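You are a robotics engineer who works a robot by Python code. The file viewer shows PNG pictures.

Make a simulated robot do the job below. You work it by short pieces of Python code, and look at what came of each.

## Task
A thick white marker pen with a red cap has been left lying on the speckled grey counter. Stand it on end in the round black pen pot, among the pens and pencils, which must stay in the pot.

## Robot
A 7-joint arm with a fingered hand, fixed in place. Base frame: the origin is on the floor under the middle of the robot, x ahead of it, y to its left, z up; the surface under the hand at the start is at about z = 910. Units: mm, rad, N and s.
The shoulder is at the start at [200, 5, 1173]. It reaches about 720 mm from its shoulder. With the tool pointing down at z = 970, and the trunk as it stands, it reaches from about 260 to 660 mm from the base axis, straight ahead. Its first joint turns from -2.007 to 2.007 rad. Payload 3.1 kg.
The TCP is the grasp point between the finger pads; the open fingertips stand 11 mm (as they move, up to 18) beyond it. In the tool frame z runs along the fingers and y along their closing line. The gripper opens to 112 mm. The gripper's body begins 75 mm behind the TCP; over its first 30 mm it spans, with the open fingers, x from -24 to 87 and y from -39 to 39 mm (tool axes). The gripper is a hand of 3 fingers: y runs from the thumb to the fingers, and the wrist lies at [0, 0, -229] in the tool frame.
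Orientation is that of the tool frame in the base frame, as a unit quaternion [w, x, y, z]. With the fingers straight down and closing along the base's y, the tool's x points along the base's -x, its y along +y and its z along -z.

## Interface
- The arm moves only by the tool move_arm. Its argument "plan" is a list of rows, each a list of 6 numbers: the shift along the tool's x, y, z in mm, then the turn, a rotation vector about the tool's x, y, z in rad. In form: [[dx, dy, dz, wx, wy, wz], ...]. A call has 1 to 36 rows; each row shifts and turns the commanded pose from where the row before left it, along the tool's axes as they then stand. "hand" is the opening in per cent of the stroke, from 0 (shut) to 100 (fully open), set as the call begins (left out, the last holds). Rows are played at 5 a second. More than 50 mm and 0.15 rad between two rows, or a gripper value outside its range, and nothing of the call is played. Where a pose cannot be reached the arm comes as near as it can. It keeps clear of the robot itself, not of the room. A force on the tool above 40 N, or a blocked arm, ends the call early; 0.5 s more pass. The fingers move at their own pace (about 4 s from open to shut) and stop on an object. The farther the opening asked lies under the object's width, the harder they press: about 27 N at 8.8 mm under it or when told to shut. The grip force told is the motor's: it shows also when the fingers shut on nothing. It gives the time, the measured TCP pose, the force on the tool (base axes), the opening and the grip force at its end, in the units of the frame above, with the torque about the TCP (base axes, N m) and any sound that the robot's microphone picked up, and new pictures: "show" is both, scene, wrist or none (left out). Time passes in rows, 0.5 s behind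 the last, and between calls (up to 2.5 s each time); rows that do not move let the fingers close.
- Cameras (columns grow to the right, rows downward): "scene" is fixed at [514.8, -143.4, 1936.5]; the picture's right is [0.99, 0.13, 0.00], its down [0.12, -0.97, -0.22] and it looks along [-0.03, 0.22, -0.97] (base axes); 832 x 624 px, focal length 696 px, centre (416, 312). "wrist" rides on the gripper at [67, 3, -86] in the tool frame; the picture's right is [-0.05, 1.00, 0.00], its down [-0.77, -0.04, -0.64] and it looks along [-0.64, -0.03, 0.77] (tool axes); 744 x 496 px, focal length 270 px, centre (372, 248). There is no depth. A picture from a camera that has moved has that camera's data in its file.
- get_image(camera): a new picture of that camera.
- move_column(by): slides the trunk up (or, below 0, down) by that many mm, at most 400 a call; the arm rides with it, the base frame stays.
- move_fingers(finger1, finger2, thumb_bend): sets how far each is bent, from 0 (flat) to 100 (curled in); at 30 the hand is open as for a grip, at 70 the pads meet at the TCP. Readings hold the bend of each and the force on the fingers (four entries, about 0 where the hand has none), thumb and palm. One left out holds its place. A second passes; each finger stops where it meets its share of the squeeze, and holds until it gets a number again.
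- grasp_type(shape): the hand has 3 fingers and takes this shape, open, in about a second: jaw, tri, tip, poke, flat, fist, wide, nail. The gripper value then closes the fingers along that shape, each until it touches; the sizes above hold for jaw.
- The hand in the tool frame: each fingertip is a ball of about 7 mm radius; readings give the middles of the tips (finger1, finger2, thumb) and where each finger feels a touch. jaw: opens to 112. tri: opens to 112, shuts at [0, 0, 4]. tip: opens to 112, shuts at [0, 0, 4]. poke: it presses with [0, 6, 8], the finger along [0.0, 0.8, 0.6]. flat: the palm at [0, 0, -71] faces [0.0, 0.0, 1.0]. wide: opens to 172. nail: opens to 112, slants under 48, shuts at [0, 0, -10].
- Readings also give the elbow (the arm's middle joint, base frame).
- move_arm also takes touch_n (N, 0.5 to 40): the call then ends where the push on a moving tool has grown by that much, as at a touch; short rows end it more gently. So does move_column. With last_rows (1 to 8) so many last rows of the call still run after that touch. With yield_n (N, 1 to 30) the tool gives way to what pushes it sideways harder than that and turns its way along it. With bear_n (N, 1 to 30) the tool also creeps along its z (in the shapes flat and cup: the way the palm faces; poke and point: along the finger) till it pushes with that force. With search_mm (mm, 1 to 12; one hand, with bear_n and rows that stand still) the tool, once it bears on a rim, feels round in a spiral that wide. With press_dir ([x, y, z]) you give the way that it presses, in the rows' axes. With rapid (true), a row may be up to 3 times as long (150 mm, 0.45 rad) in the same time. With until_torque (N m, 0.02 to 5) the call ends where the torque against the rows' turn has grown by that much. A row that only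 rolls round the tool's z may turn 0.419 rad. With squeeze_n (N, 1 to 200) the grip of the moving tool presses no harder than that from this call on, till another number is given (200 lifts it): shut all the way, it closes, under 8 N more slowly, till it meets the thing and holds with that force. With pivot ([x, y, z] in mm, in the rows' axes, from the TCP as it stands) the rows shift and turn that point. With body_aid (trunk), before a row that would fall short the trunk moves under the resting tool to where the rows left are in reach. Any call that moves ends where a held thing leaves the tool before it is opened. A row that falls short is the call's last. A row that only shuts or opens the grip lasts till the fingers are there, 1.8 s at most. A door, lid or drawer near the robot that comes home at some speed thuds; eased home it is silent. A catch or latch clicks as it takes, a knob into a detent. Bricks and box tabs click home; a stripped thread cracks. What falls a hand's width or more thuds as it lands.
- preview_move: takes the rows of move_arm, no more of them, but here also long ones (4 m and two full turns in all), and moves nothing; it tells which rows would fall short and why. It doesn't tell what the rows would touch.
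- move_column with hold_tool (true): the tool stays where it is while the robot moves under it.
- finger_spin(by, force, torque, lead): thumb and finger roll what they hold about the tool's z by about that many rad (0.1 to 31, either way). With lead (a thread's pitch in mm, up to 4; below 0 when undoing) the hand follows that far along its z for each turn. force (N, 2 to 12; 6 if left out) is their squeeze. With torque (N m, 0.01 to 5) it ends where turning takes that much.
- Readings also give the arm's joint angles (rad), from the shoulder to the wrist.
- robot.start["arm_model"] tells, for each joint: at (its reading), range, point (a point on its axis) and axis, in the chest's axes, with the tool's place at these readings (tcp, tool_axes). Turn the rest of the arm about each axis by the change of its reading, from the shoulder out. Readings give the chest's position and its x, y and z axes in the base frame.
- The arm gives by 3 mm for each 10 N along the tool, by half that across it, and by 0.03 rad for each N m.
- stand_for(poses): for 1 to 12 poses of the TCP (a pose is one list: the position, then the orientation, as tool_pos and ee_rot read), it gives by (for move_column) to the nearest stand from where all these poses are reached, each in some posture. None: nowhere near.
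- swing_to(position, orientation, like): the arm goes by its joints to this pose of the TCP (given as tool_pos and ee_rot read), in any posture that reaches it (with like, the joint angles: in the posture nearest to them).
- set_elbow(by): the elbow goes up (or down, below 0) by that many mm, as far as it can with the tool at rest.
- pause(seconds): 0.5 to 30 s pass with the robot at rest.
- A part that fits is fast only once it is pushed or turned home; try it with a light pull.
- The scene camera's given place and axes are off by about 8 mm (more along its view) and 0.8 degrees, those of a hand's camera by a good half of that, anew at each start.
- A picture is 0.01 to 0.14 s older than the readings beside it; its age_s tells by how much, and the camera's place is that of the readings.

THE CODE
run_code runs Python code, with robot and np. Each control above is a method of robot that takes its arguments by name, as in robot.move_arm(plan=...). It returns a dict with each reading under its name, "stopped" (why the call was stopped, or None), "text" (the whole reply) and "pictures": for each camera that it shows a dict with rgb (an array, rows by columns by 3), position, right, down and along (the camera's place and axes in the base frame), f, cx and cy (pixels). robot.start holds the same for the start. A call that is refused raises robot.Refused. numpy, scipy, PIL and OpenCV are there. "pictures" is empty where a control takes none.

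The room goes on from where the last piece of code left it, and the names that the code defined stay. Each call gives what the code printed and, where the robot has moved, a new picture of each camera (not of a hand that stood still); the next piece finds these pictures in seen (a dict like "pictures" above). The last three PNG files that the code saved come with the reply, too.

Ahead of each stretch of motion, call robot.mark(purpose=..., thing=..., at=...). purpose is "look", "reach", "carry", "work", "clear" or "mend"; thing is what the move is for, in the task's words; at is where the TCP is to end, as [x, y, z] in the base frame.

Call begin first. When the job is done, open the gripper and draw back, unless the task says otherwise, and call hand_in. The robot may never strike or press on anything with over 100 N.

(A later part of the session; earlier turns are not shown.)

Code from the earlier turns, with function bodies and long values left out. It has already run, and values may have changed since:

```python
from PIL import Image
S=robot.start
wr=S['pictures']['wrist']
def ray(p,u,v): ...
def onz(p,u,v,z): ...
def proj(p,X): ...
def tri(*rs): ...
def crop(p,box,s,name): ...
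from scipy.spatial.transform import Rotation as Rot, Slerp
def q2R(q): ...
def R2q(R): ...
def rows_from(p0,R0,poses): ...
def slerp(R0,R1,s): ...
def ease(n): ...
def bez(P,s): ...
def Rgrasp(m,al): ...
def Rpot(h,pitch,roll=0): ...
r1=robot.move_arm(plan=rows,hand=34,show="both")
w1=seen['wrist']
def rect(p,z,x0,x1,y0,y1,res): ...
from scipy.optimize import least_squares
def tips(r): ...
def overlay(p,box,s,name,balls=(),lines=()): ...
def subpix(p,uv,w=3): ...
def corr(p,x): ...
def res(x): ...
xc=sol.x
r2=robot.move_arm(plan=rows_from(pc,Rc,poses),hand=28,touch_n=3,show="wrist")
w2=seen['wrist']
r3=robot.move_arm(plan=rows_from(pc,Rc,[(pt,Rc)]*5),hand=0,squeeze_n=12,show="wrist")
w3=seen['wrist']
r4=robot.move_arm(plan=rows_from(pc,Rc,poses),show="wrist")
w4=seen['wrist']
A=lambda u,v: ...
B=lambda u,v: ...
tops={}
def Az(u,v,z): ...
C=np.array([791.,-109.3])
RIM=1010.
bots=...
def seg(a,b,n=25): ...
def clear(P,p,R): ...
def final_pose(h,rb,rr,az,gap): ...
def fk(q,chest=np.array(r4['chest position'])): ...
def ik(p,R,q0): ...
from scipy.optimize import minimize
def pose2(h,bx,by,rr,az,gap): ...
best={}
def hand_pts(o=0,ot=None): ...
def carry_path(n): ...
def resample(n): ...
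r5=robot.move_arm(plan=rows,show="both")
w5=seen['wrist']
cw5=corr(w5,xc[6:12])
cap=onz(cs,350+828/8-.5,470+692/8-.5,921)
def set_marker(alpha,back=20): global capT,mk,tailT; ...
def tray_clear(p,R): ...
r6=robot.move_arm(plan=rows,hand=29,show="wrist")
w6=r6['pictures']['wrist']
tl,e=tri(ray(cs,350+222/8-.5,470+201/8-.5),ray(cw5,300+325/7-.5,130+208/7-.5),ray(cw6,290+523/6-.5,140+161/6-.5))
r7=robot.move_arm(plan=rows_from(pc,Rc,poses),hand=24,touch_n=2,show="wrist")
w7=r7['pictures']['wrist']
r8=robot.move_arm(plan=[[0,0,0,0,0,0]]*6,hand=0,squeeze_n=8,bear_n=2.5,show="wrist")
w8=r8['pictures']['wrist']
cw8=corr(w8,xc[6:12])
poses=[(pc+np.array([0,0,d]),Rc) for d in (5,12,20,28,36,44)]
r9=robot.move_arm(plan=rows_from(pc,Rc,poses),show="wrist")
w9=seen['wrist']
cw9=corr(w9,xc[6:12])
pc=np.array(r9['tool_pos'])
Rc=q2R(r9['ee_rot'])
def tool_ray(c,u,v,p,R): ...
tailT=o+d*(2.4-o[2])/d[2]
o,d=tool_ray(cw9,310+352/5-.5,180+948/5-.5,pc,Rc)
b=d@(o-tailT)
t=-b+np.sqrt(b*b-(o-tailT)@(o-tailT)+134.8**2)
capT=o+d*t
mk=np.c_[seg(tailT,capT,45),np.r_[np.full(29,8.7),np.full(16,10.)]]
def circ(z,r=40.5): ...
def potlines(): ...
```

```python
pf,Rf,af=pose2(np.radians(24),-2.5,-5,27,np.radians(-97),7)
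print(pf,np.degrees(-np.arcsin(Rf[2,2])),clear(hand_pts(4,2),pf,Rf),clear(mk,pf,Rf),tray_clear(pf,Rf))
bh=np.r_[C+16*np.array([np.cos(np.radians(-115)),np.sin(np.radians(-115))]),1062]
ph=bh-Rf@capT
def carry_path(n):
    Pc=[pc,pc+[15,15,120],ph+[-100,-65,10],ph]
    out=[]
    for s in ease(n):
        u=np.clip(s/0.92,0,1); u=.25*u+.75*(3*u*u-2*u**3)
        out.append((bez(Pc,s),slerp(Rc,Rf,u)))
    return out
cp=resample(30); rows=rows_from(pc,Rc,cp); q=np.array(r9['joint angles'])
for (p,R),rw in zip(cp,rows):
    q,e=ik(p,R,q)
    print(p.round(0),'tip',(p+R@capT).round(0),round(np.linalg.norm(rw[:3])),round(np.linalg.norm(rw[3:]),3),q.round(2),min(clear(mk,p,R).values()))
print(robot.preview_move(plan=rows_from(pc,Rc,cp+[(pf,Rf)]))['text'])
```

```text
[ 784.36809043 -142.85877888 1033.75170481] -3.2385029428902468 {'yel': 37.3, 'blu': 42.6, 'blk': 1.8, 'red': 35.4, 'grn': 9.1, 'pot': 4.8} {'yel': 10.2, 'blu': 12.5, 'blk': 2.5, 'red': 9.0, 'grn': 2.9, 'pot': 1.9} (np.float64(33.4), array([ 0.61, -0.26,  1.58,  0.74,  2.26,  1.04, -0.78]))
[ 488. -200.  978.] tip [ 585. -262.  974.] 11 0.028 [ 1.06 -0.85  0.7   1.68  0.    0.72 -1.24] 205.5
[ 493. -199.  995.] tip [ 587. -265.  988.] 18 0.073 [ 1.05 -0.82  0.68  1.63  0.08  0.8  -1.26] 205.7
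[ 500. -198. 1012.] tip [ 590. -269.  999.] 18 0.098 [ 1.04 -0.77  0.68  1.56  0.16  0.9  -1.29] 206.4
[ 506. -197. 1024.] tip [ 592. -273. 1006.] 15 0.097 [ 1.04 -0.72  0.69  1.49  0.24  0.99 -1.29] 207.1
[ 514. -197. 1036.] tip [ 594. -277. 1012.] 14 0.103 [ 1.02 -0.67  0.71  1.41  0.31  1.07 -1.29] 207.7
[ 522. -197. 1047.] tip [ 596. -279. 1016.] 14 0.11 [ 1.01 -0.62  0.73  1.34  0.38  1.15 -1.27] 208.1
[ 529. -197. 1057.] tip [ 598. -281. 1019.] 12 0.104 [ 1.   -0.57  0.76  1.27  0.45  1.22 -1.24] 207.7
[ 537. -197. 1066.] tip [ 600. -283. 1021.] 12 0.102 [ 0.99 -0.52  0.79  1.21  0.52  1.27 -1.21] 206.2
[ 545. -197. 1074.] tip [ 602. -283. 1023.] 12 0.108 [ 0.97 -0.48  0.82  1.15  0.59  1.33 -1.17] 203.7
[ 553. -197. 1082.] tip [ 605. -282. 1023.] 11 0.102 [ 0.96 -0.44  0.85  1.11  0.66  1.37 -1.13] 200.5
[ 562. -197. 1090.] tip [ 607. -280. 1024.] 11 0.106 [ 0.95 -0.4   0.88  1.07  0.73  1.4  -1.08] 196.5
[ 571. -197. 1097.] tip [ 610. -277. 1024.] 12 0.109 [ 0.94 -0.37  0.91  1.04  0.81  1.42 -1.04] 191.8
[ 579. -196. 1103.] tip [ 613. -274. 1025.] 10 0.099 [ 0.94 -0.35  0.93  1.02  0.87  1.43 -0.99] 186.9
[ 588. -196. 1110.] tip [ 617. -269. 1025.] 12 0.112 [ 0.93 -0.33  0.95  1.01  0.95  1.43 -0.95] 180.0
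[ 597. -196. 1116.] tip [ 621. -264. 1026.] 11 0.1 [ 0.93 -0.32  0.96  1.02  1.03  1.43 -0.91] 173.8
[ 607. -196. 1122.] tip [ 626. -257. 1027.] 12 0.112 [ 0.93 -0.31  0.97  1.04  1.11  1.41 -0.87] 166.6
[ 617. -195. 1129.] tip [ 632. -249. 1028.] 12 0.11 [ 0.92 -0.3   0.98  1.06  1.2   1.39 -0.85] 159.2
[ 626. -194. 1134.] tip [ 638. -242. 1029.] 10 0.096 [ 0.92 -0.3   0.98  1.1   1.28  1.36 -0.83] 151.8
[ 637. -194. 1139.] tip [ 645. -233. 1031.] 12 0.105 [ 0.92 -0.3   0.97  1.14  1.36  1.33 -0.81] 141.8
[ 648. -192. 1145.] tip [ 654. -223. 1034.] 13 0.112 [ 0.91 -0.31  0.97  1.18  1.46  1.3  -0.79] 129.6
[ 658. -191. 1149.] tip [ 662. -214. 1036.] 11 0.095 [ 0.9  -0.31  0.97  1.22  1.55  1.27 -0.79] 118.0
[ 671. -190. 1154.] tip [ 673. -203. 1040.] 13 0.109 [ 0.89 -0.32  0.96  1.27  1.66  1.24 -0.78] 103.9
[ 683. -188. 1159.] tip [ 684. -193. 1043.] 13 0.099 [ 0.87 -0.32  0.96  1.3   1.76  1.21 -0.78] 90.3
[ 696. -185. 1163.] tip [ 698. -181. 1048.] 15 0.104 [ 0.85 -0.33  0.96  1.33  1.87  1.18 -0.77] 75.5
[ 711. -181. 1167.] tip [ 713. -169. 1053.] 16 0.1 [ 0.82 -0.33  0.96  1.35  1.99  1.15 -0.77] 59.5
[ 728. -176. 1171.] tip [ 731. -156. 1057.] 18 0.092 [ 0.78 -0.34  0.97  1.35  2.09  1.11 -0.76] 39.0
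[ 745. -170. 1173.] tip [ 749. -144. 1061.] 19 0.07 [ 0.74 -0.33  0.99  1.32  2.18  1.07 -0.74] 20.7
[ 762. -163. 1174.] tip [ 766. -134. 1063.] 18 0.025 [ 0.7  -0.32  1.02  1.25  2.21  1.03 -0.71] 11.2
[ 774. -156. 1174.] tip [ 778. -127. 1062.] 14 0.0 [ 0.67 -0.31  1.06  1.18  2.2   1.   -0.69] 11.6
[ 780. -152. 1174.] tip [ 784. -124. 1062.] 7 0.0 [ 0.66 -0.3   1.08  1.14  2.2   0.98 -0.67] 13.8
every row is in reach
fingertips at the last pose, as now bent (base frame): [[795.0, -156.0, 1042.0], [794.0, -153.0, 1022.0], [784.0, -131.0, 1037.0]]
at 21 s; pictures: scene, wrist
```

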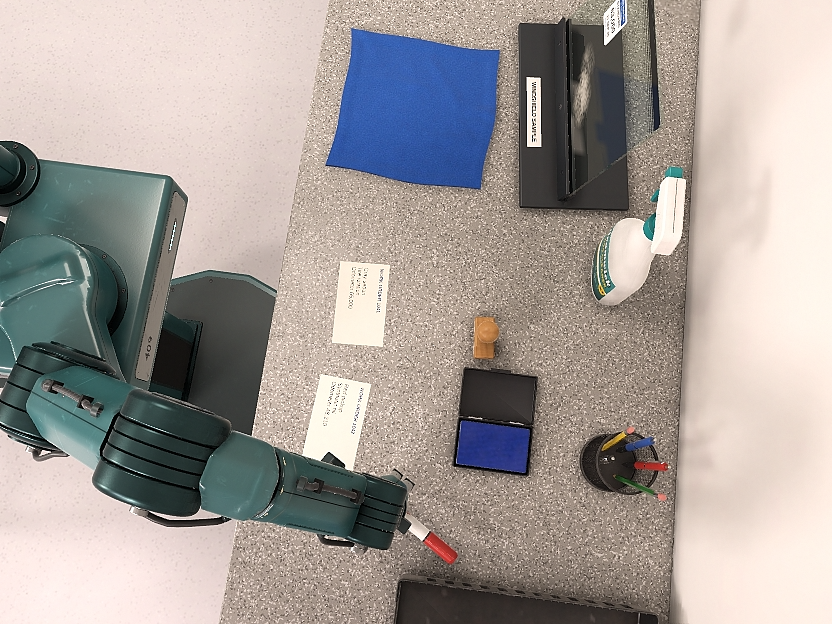

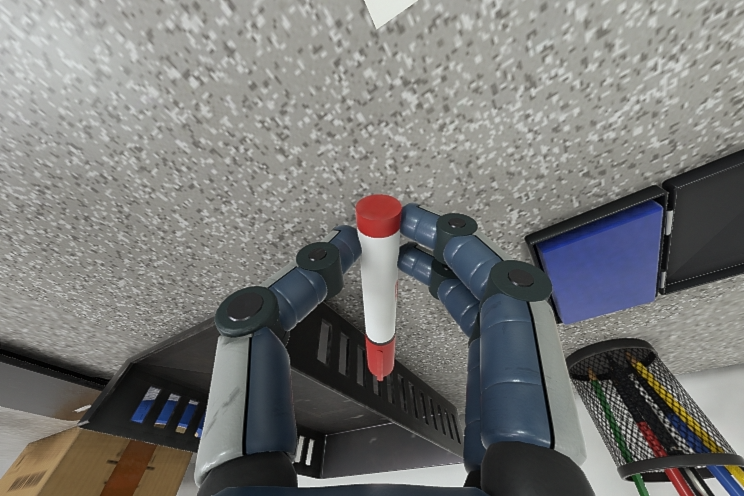

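```python
robot.mark(purpose="carry",thing="white marker pen with a red cap",at=[float(x) for x in pf])
r10=robot.move_arm(plan=rows,show="both")
print(r10['text'],ph,R2q(Rf))
w10=r10['pictures']['wrist']; s10=r10['pictures']['scene']; cw10=corr(w10,xc[6:12]); cs10=corr(s10,xc[:6])
pc=np.array(r10['tool_pos']);Rc=q2R(r10['ee_rot'])
ML=[[pc+Rc@tailT,pc+Rc@capT]]
overlay(cw10,(270,180,490,496),4,'a.png',[],potlines()+ML)
overlay(cs10,(560,400,720,560),7,'b.png',[(X,7) for X in tips(r10)],potlines()+ML)
```

```text
t: 27.9
tool_pos: [779.7, -152.5, 1174.6]
ee_rot: [-0.208, 0.683, 0.061, 0.697]
contact_force: [0.2, -0.3, -0.2]
ft_torque: [0.0, 0.02, 0.04]
grip_width: 11.7
grasp_force: 7.5
shape: jaw
bend: [65.0, 65.0, 67.0]
finger forces: [4.3, 3.7, 0.0, 0.0, 8.0, 0.1]
fingertips: [[9.6, 14.9, 4.3], [-9.7, 13.4, 4.1], [-0.6, -12.1, 3.5]]
touch: [[10.1, 8.3, 4.7], [-9.7, 8.7, 4.4], [0.1, -6.7, 3.7]]
joint angles: [0.623, -0.248, 1.059, 1.175, 2.199, 1.004, -0.681]
elbow: [379.4, -163.4, 1276.5]
joints allow a turn about the tool's z of: [3.665, -2.269]
trunk travel left (down, up): [-767.0, 223.0]
chest position: [3.1, -0.2, 1189.3]
chest axes: [[1.0, 0.0, -0.0021], [0.0, 1.0, 0.0003], [0.0021, -0.0003, 1.0]] [ 780.10619825 -152.35970348 1173.75170481] [np.float64(-0.20663405555458095), np.float64(0.6840155683287104), np.float64(0.06226137211628344), np.float64(0.6968131678658314)]
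at 28 s; pictures: scene, wrist, a.png, b.png
```

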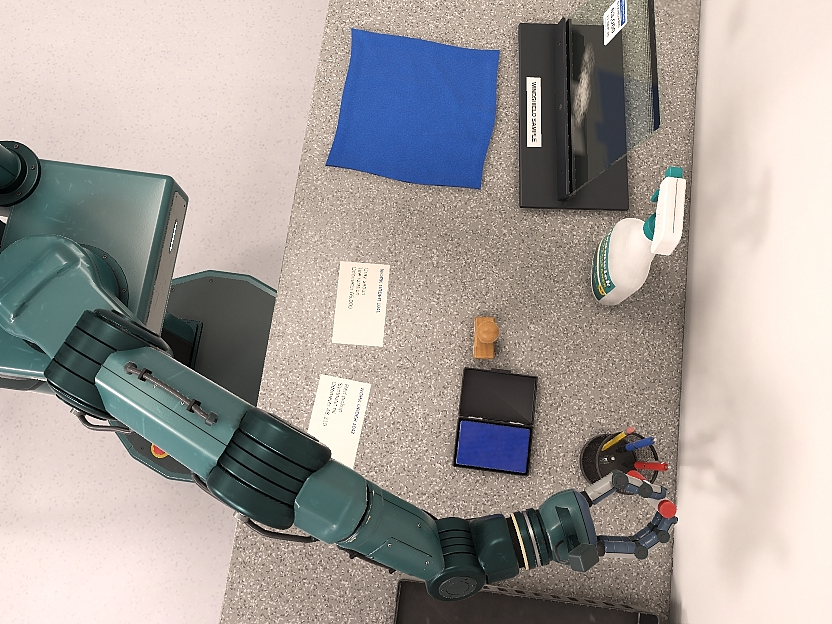

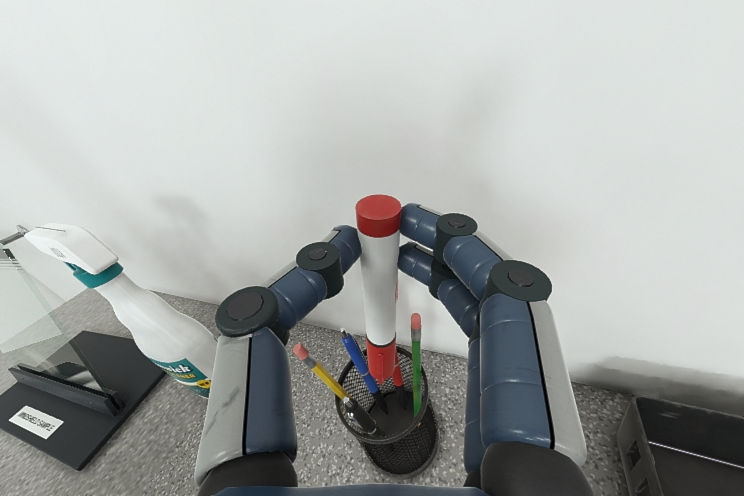

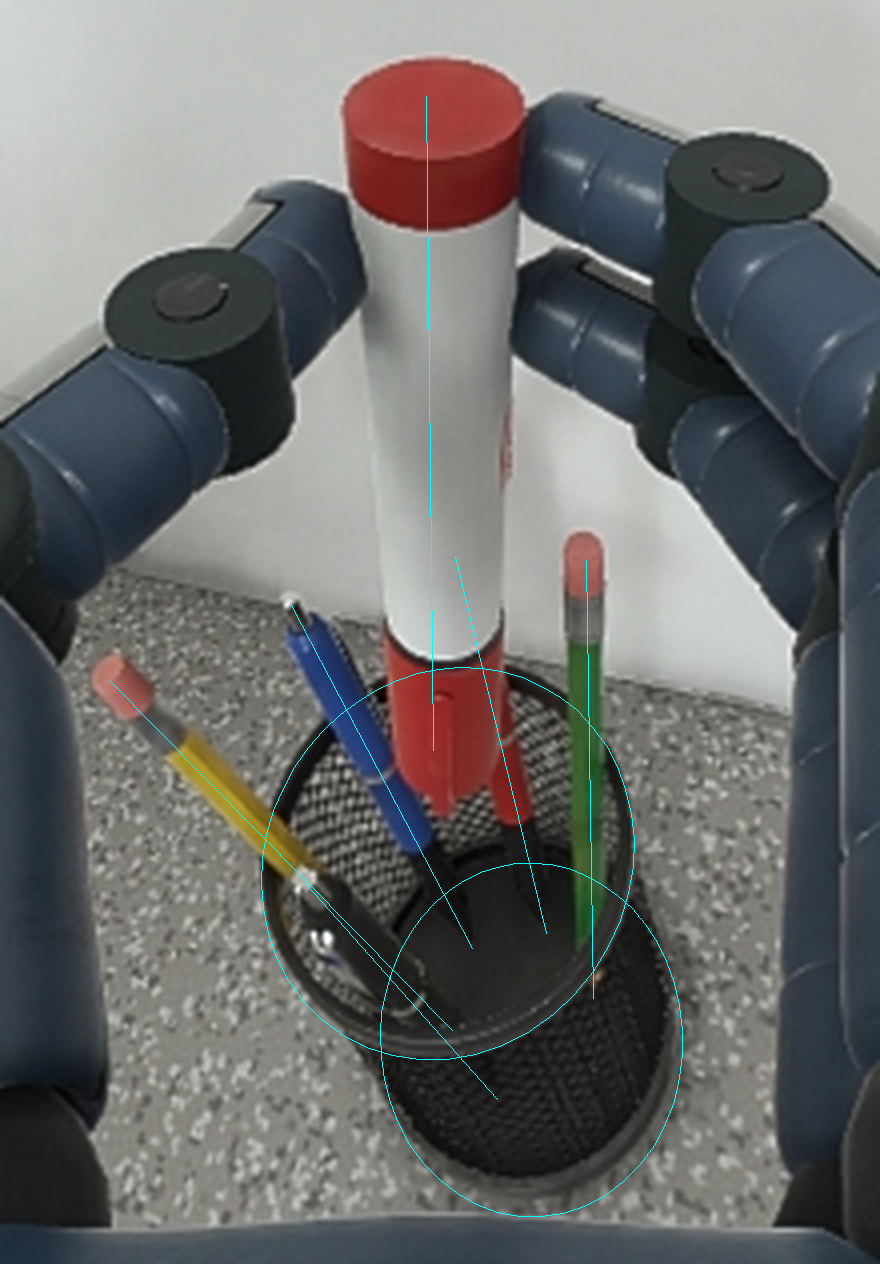

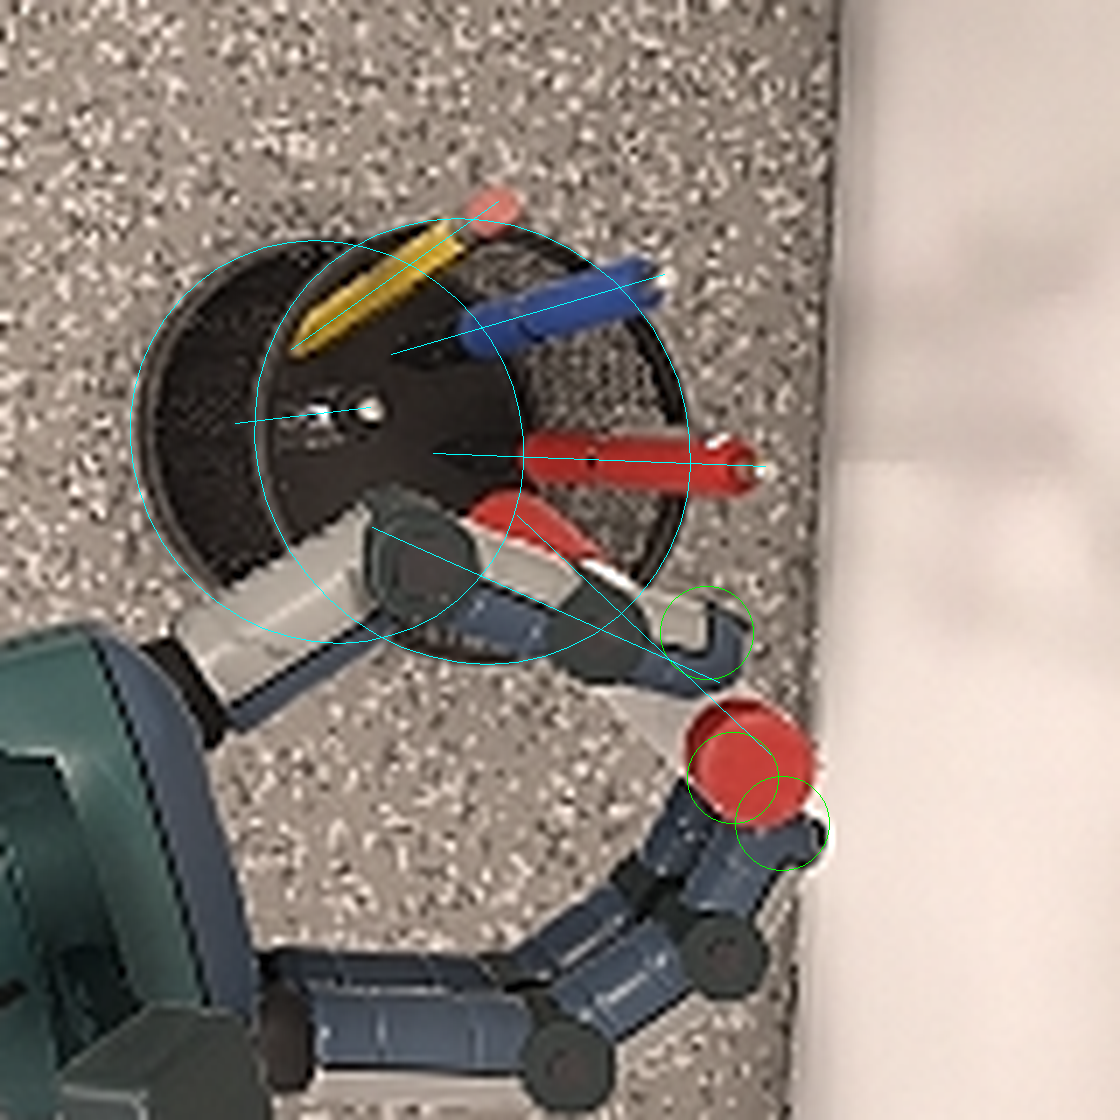

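```python
prs=[(S,wr),(r1,w1),(r2,w2),(r3,w3),(r4,w4),(r5,w5),(r6,w6),(r7,w7),(r8,w8),(r9,w9),(r10,w10)]
ps=[];Rs=[]
for r,w in prs:
    R=q2R(r['ee_rot']);c=corr(w,xc[6:12])
    ps.append(R.T@(c['position']-np.array(r['tool_pos']))); Rs.append(R.T@np.c_[c['right'],c['down'],c['along']])
camp=np.mean(ps,0); camR=Rot.from_matrix(Rs).mean().as_matrix()
print(np.std(ps,0),[np.round(Rot.from_matrix(camR.T@R).as_rotvec(),4) for R in Rs])
def tool_from_cam(w):
    c=corr(w,xc[6:12]); R=np.c_[c['right'],c['down'],c['along']]@camR.T; return c['position']-R@camp,R
camT=dict(cw10); camT['position']=camp; camT['right'],camT['down'],camT['along']=camR.T
o,d=ray(camT,270+433/4-.5,180+108/4-.5); tailT=o+d*(2.6-o[2])/d[2]
o,d=ray(camT,270+445/4-.5,180+763/4-.5)
b=d@(o-tailT); t=-b+np.sqrt(b*b-(o-tailT)@(o-tailT)+134.8**2); capT=o+d*t
print(tailT,capT, tool_from_cam(w10)[0],pc)
W=lambda u,v:ray(cw10,270+u/4-.5,180+v/4-.5)
V5=lambda u,v:ray(cw5,510+u/5-.5,190+v/5-.5)
for n,a,b,c in [('yel',(570,236),(108,668),(1100,528)),('blu',(760,318),(291,599),(888,493)),('blk',(424,467),(305,878),(718,525)),('grn',(822,780),(583,545),(728,805))]:
    X,e=tri(W(*b),V5(*c),A(*a)); X2,e2=tri(W(*b),V5(*c)); print(n,X.round(1),np.round(e,1),X2.round(1),tops[n].round(1))
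crop(w10,(320,320,460,490),7,'a.png')
# hand shape from scene
Sx=lambda u,v:tool_ray(cs10,560+u/7-.5,400+v/7-.5,pc,Rc)
for n,uv,wv in [('thPIP',(427,571),(244,302)),('thDIP',(602,638),(317,254)),('fPIP',(570,1068),(523,273)),('fDIP',(725,958),(456,223)),('tail',(757,770),(377.8,206.5))]:
    print(n,[np.round(x,1) for x in tri(Sx(*uv),ray(camT,*wv))])
```

```text
[1.15426131 0.50302758 0.85848901] [array([-0.0002,  0.0001, -0.0023]), array([ 0.0011, -0.0013,  0.    ]), array([-0.0003, -0.0005,  0.0002]), array([ 0.0017,  0.0027, -0.0001]), array([ 0.0017,  0.0022, -0.    ]), array([-0.0022, -0.0004, -0.0008]), array([-0.    ,  0.0003, -0.0003]), array([-0.0013, -0.0014,  0.0021]), array([-0.0008, -0.0014,  0.0021]), array([-0.0002, -0.0019,  0.0007]), array([ 0.0005,  0.0016, -0.0015])]
[17.83944945  1.02003444  2.6       ] [-116.8828629    -1.28690075    6.55178521] [ 779.8484698  -153.01037173 1174.790058  ] [ 779.7 -152.5 1174.6]
yel [ 771.   -70.8 1086.5] [1.2 1.6 1.9] [ 772.7  -69.  1085.7] [ 770.3  -71.7 1086.2]
blu [ 810.   -77.2 1056.6] [0.9 2.  1.8] [ 811.8  -75.5 1055.7] [ 809.2  -78.3 1057.1]
blk [ 759.4 -107.1 1056.3] [0.5 1.  1.1] [ 760.1 -106.3 1055.9] [ 758.8 -108.  1057.3]
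grn [ 813.3 -145.9 1086.3] [1.5 1.8 1.8] [ 816.1 -144.7 1085.3] [ 812.2 -147.3 1086.2]
thPIP [array([ 13.7, -36.3, -38.1]), array([0., 0.])]
thDIP [array([ 11.3, -19.8, -15.4]), array([0.6, 0.6])]
fPIP [array([ 21.8,  36.5, -38.3]), array([0.4, 0.4])]
fDIP [array([ 19.1,  27.4, -11.7]), array([0.8, 0.8])]
tail [array([20. ,  1.7, -0.4]), array([0.7, 0.7])]
at 28 s; pictures: a.png
```

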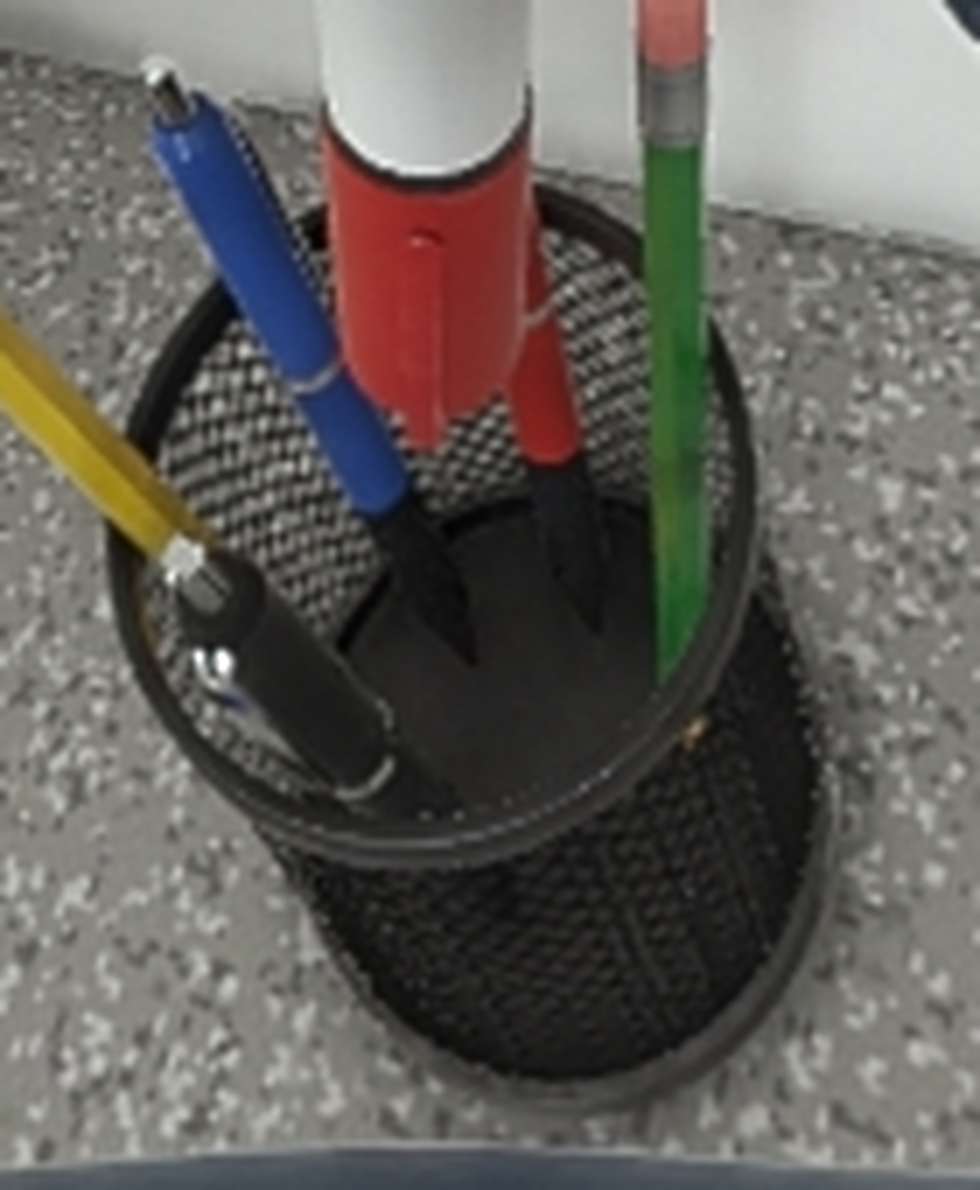

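```python
pts=np.array([onz(cw10,320+u/7-.5,320+v/7-.5,1009)[:2] for u,v in [(106,510),(130,425),(200,295),(600,205),(720,345),(757,490),(600,795),(400,857),(230,790),(140,665)]])
s=least_squares(lambda x:np.linalg.norm(pts-x[:2],axis=1)-x[2],[791,-109,40]); print(s.x,s.fun.round(1))
pin=np.array([onz(cw10,320+u/7-.5,320+v/7-.5,1009)[:2] for u,v in [(400,835),(600,772),(742,490)]]); print(np.linalg.norm(pin-s.x[:2],axis=1))
for n,uv in [('blu',(474,665)),('red',(600,638)),('grn',(690,750))]:
    print(n,onz(cw10,320+uv[0]/7-.5,320+uv[1]/7-.5,915).round(1),bots[n])
sh=np.array([1.2,1.2,0])
C=np.array([791.,-109.3])+sh[:2]
bots={k:v+sh for k,v in bots.items()}; tops={k:v+sh for k,v in tops.items()}
RIM=1009.5; FLOOR=914
tailT=np.array([18.8,1.,2.3]); capT=np.array([-116,-1.4,7.]); mk=np.c_[seg(tailT,capT,45),np.r_[np.full(29,8.7),np.full(16,10.)]]
pf,Rf,af=pose2(np.radians(24),-2.5,-5,26.3,np.radians(-98),5)
print(pf,np.degrees(-np.arcsin(Rf[2,2])),clear(hand_pts(4,2),pf,Rf),clear(mk,pf,Rf),tray_clear(pf,Rf))
pm=pf+np.array([-0.8,-5.5,38.])
for p in [pc,(pc+pm)/2,pm,(pm+pf)/2,pf]: print(p.round(1),clear(hand_pts(0),p,Rf),clear(mk,p,Rf))
print(robot.preview_move(plan=rows_from(pc,Rc,[(pm,Rf),(pf,Rf)]))['text'])
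```

```text
[ 793.40402964 -107.97770077   40.80000711] [ 0.5 -0.2  0.5  0.3 -0.9  0.   0.7  0.5 -0.5 -1. ]
[39.27074829 39.72322059 39.07001205]
blu [803.4 -89.7 915. ] [801.9 -90.5 914. ]
red [ 813.1 -108.   915. ] [ 811.7 -109.3  914. ]
grn [ 802.1 -125.6  915. ] [ 800.2 -125.7  914. ]
[ 785.23236522 -140.44129793 1033.8691883 ] -3.6801637245188377 {'yel': 36.2, 'blu': 41.7, 'blk': 0.8, 'red': 35.3, 'grn': 8.4, 'pot': 5.1} {'yel': 10.1, 'blu': 12.4, 'blk': 2.4, 'red': 8.9, 'grn': 3.0, 'pot': 2.6} (np.float64(33.3), array([ 0.6 , -0.26,  1.59,  0.73,  2.27,  1.05, -0.79]))
[ 779.7 -152.5 1174.6] {'yel': 102.1, 'blu': 123.7, 'blk': 108.0, 'red': 112.5, 'grn': 70.7, 'pot': 144.8} {'yel': 38.5, 'blu': 39.4, 'blk': 14.2, 'red': 33.5, 'grn': 18.5, 'pot': 45.6}
[ 782.1 -149.2 1123.2] {'yel': 63.5, 'blu': 83.4, 'blk': 59.7, 'red': 70.4, 'grn': 24.6, 'pot': 93.9} {'yel': 29.3, 'blu': 30.4, 'blk': 10.5, 'red': 24.5, 'grn': 11.9, 'pot': 12.6}
[ 784.4 -145.9 1071.9] {'yel': 46.4, 'blu': 52.8, 'blk': 13.9, 'red': 43.7, 'grn': 10.5, 'pot': 43.2} {'yel': 20.1, 'blu': 21.3, 'blk': 6.9, 'red': 15.5, 'grn': 5.3, 'pot': 5.8}
[ 784.8 -143.2 1052.9] {'yel': 41.9, 'blu': 47.4, 'blk': 4.3, 'red': 38.9, 'grn': 8.9, 'pot': 24.0} {'yel': 15.1, 'blu': 16.8, 'blk': 4.6, 'red': 12.1, 'grn': 4.1, 'pot': 4.2}
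[ 785.2 -140.4 1033.9] {'yel': 37.5, 'blu': 42.9, 'blk': 2.0, 'red': 35.3, 'grn': 7.2, 'pot': 4.9} {'yel': 10.1, 'blu': 12.4, 'blk': 2.4, 'red': 8.9, 'grn': 3.0, 'pot': 2.6}
every row is in reach
fingertips at the last pose, as now bent (base frame): [[796.0, -154.0, 1042.0], [795.0, -151.0, 1022.0], [785.0, -129.0, 1037.0]]
at 28 s; pictures: scene, wrist
```

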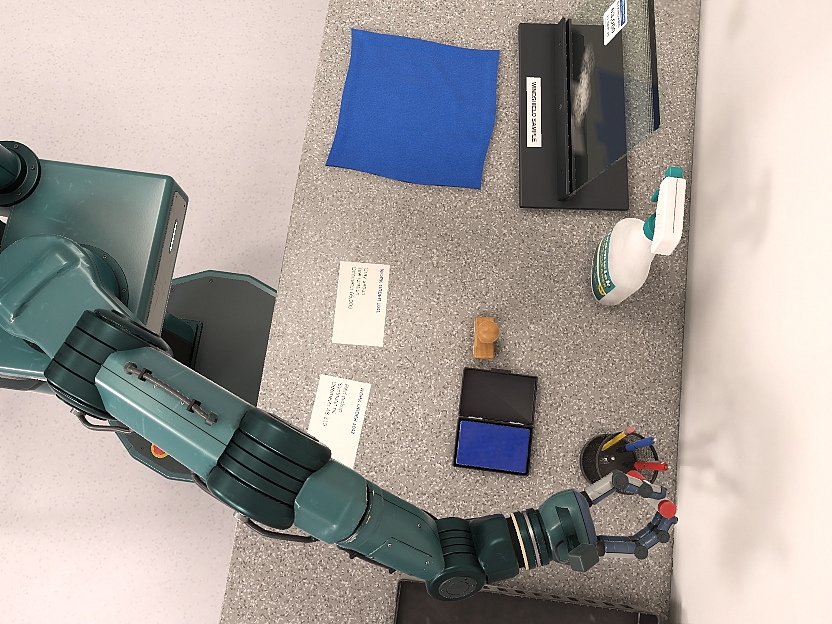

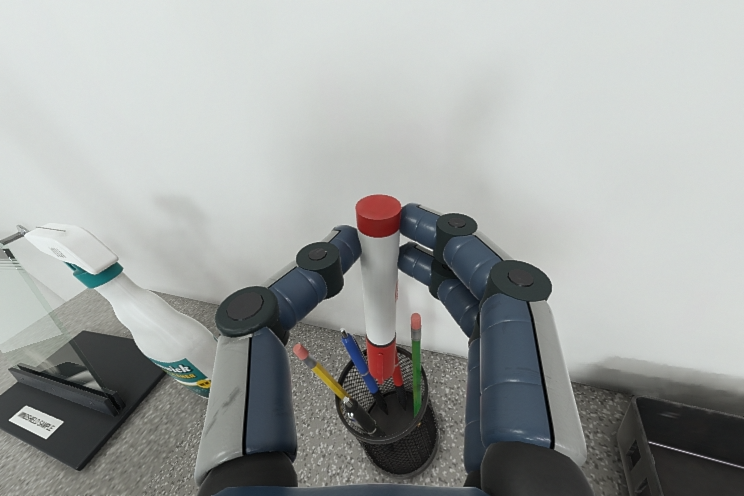

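```python
pm=np.array([784.6,-146.3,1068.])
poses=[(pc+(pm-pc)*s,slerp(Rc,Rf,s)) for s in ease(12)]
robot.mark(purpose="carry",thing="white marker pen with a red cap",at=[float(x) for x in pf])
r11=robot.move_arm(plan=rows_from(pc,Rc,poses),show="both")
print(r11['text'])
w11=r11['pictures']['wrist']; s11=r11['pictures']['scene']; cw11=corr(w11,xc[6:12]); cs11=corr(s11,xc[:6])
pc=np.array(r11['tool_pos']);Rc=q2R(r11['ee_rot']); print(tool_from_cam(w11)[0])
ML=[[pc+Rc@tailT,pc+Rc@capT]]
overlay(cw11,(200,150,520,470),4,'a.png',[],potlines()+ML)
overlay(cs11,(540,400,700,560),7,'b.png',[(X,7) for X in tips(r11)],ML)
```

```text
t: 30.7
tool_pos: [785.5, -147.2, 1068.1]
ee_rot: [-0.203, 0.681, 0.065, 0.701]
contact_force: [0.9, 0.1, 0.2]
ft_torque: [0.01, 0.0, -0.01]
grip_width: 11.7
grasp_force: 7.8
shape: jaw
bend: [65.0, 65.0, 67.0]
finger forces: [4.2, 3.8, 0.0, 0.0, 8.0, 0.0]
fingertips: [[9.6, 14.9, 4.3], [-9.7, 13.4, 4.1], [-0.6, -12.1, 3.5]]
touch: [[10.3, 9.7, 4.3], [-9.7, 8.9, 4.3], [-0.1, -7.2, 3.7]]
joint angles: [0.559, -0.178, 1.424, 0.927, 2.25, 1.086, -0.796]
elbow: [395.7, -162.8, 1189.3]
joints allow a turn about the tool's z of: [3.665, -2.269]
trunk travel left (down, up): [-767.0, 223.0]
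chest position: [3.2, -0.2, 1189.3]
chest axes: [[1.0, 0.0, -0.0022], [0.0, 1.0, 0.0003], [0.0022, -0.0003, 1.0]]
[ 785.8895462  -148.77642015 1070.43780288]
at 31 s; pictures: scene, wrist, a.png, b.png
```

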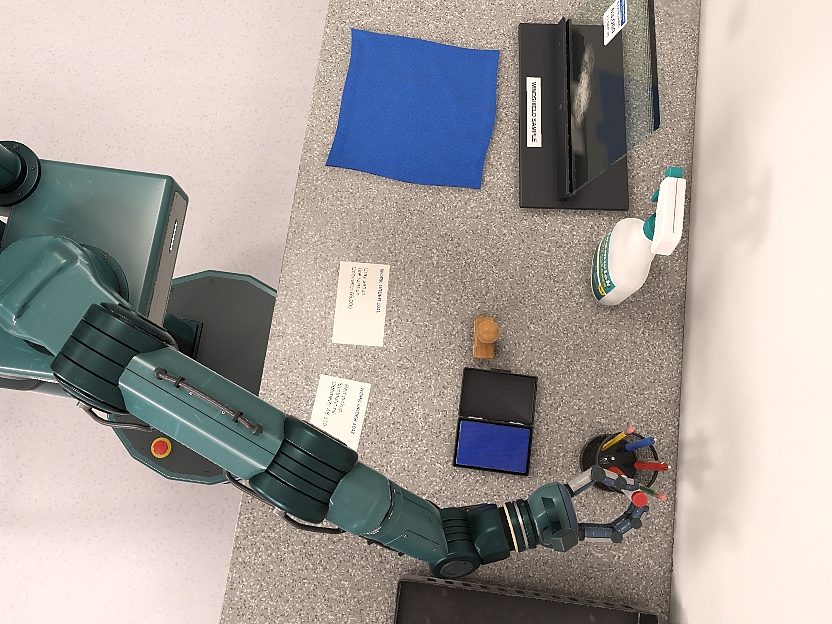

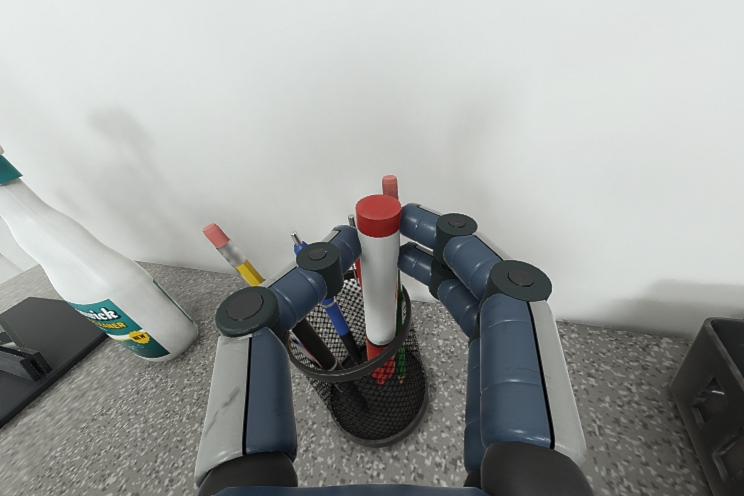

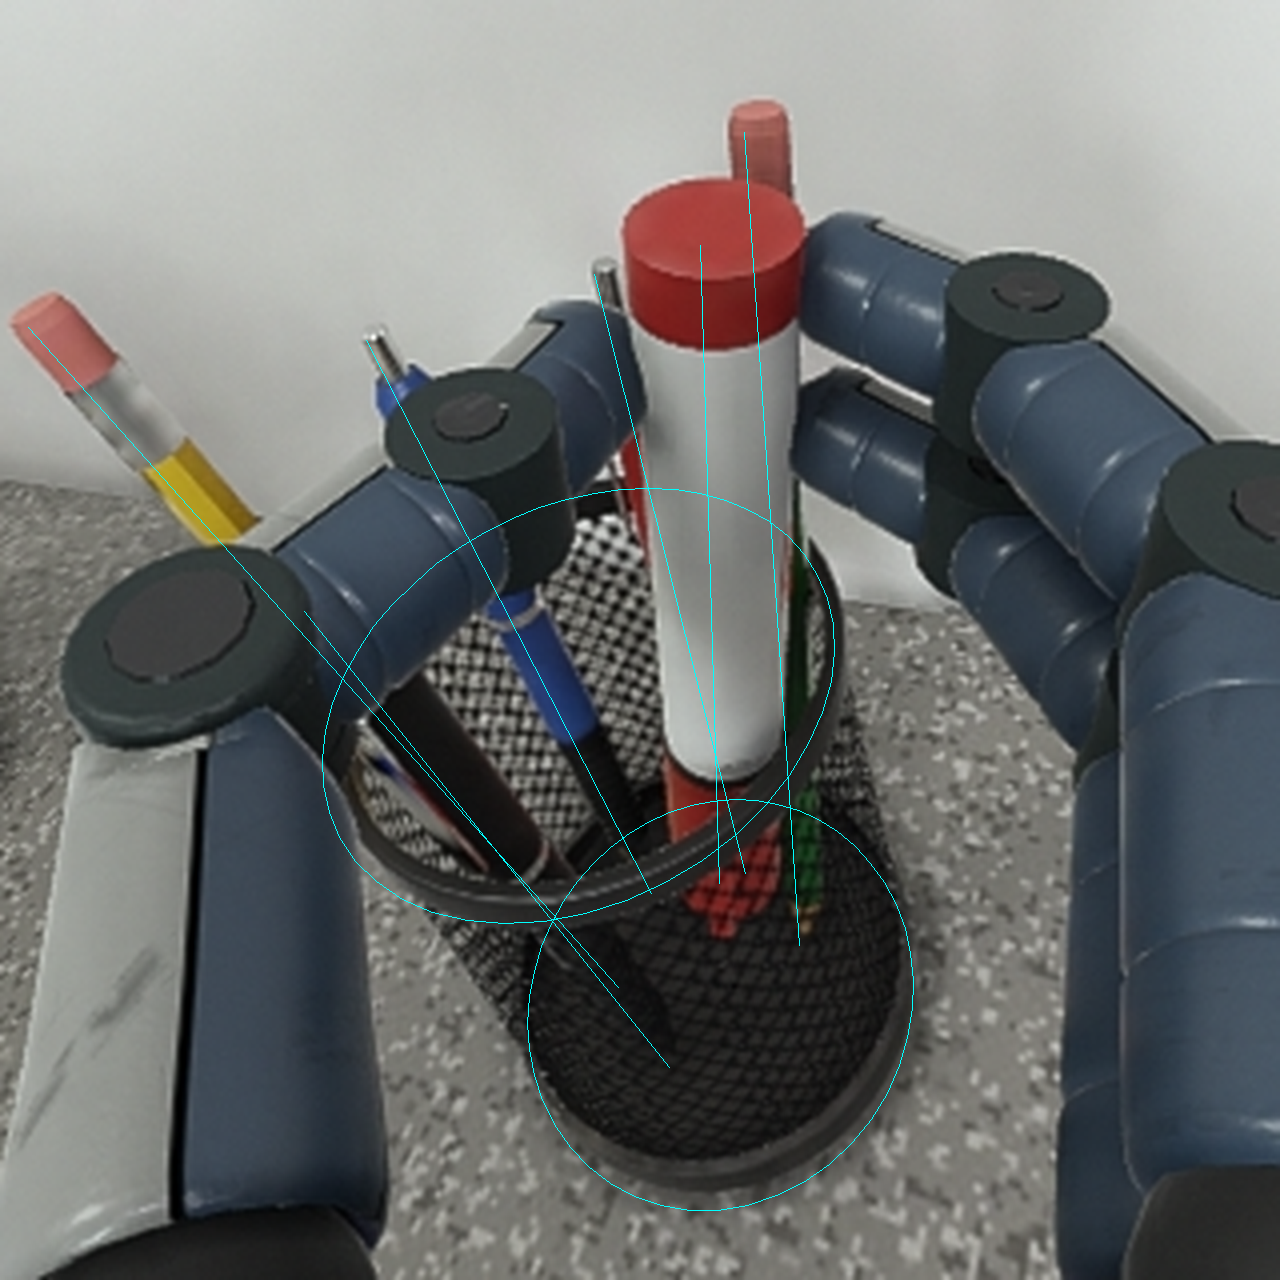

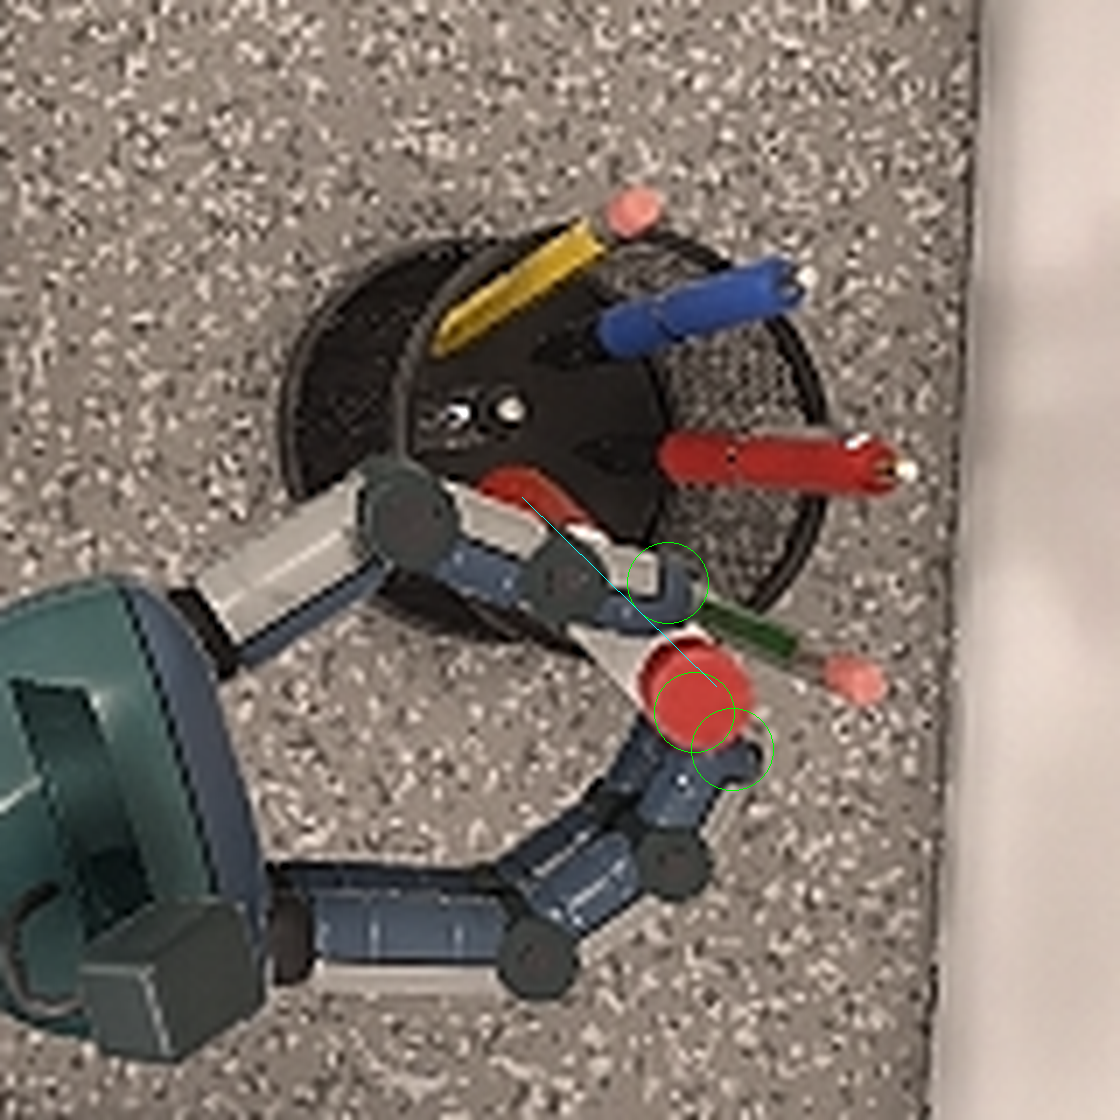

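```python
Rf2=Rot.from_rotvec(af*np.radians(2)).as_matrix()@Rc
pf2=np.array([786.5,-141.8,1031.])
print(clear(hand_pts(0),pf2,Rf2),clear(mk,pf2,Rf2),tray_clear(pf2,Rf2),pf2+Rf2@capT)
ss=[.13,.27,.41,.55,.68,.79,.87,.92,.96,1]
poses=[(pc+(pf2-pc)*np.array([s,s**1.6,s]),slerp(Rc,Rf2,min(1,s*2))) for s in ss]
rows=rows_from(pc,Rc,poses)
pv=robot.preview_move(plan=rows)['text']; print(pv)
if pv.startswith('every row'):
    robot.mark(purpose="carry",thing="white marker pen with a red cap",at=[float(x) for x in pf2])
    r12=robot.move_arm(plan=rows,touch_n=1.8,show="both")
    print(r12['text'])
    w12=r12['pictures']['wrist']; s12=r12['pictures']['scene']
    crop(w12,(200,110,520,430),4,'a.png'); crop(s12,(540,400,700,560),7,'b.png')
```

```text
{'yel': 39.0, 'blu': 43.5, 'blk': 4.0, 'red': 34.8, 'grn': 6.7, 'pot': 2.6} {'yel': 12.1, 'blu': 13.1, 'blk': 4.5, 'red': 7.4, 'grn': 0.1, 'pot': 0.7} (np.float64(27.6), array([ 0.56, -0.18,  1.67,  0.58,  2.19,  1.04, -0.7 ])) [ 791.39757504 -115.10822721  917.99326116]
every row is in reach
fingertips at the last pose, as now bent (base frame): [[797.0, -154.0, 1039.0], [796.0, -151.0, 1019.0], [785.0, -129.0, 1034.0]]
t: 33.6
tool_pos: [786.7, -141.3, 1029.5]
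ee_rot: [-0.215, 0.678, 0.074, 0.7]
contact_force: [0.6, 0.9, 0.0]
ft_torque: [0.01, 0.02, -0.03]
grip_width: 11.8
grasp_force: 8.4
shape: jaw
bend: [65.0, 65.0, 67.0]
finger forces: [4.2, 3.7, 0.1, 0.0, 8.2, 0.1]
fingertips: [[9.6, 14.9, 4.3], [-9.7, 13.4, 4.1], [-0.6, -12.1, 3.5]]
touch: [[10.7, 8.7, 3.3], [-9.9, 8.9, 4.0], [-0.8, -7.3, 3.5]]
joint angles: [0.513, -0.119, 1.632, 0.665, 2.194, 1.079, -0.73]
elbow: [396.2, -158.0, 1141.2]
joints allow a turn about the tool's z of: [3.665, -2.443]
trunk travel left (down, up): [-767.0, 223.0]
chest position: [3.2, -0.1, 1189.3]
chest axes: [[1.0, 0.0, -0.0022], [0.0, 1.0, 0.0002], [0.0022, -0.0002, 1.0]]
at 34 s; pictures: scene, wrist, a.png, b.png
```

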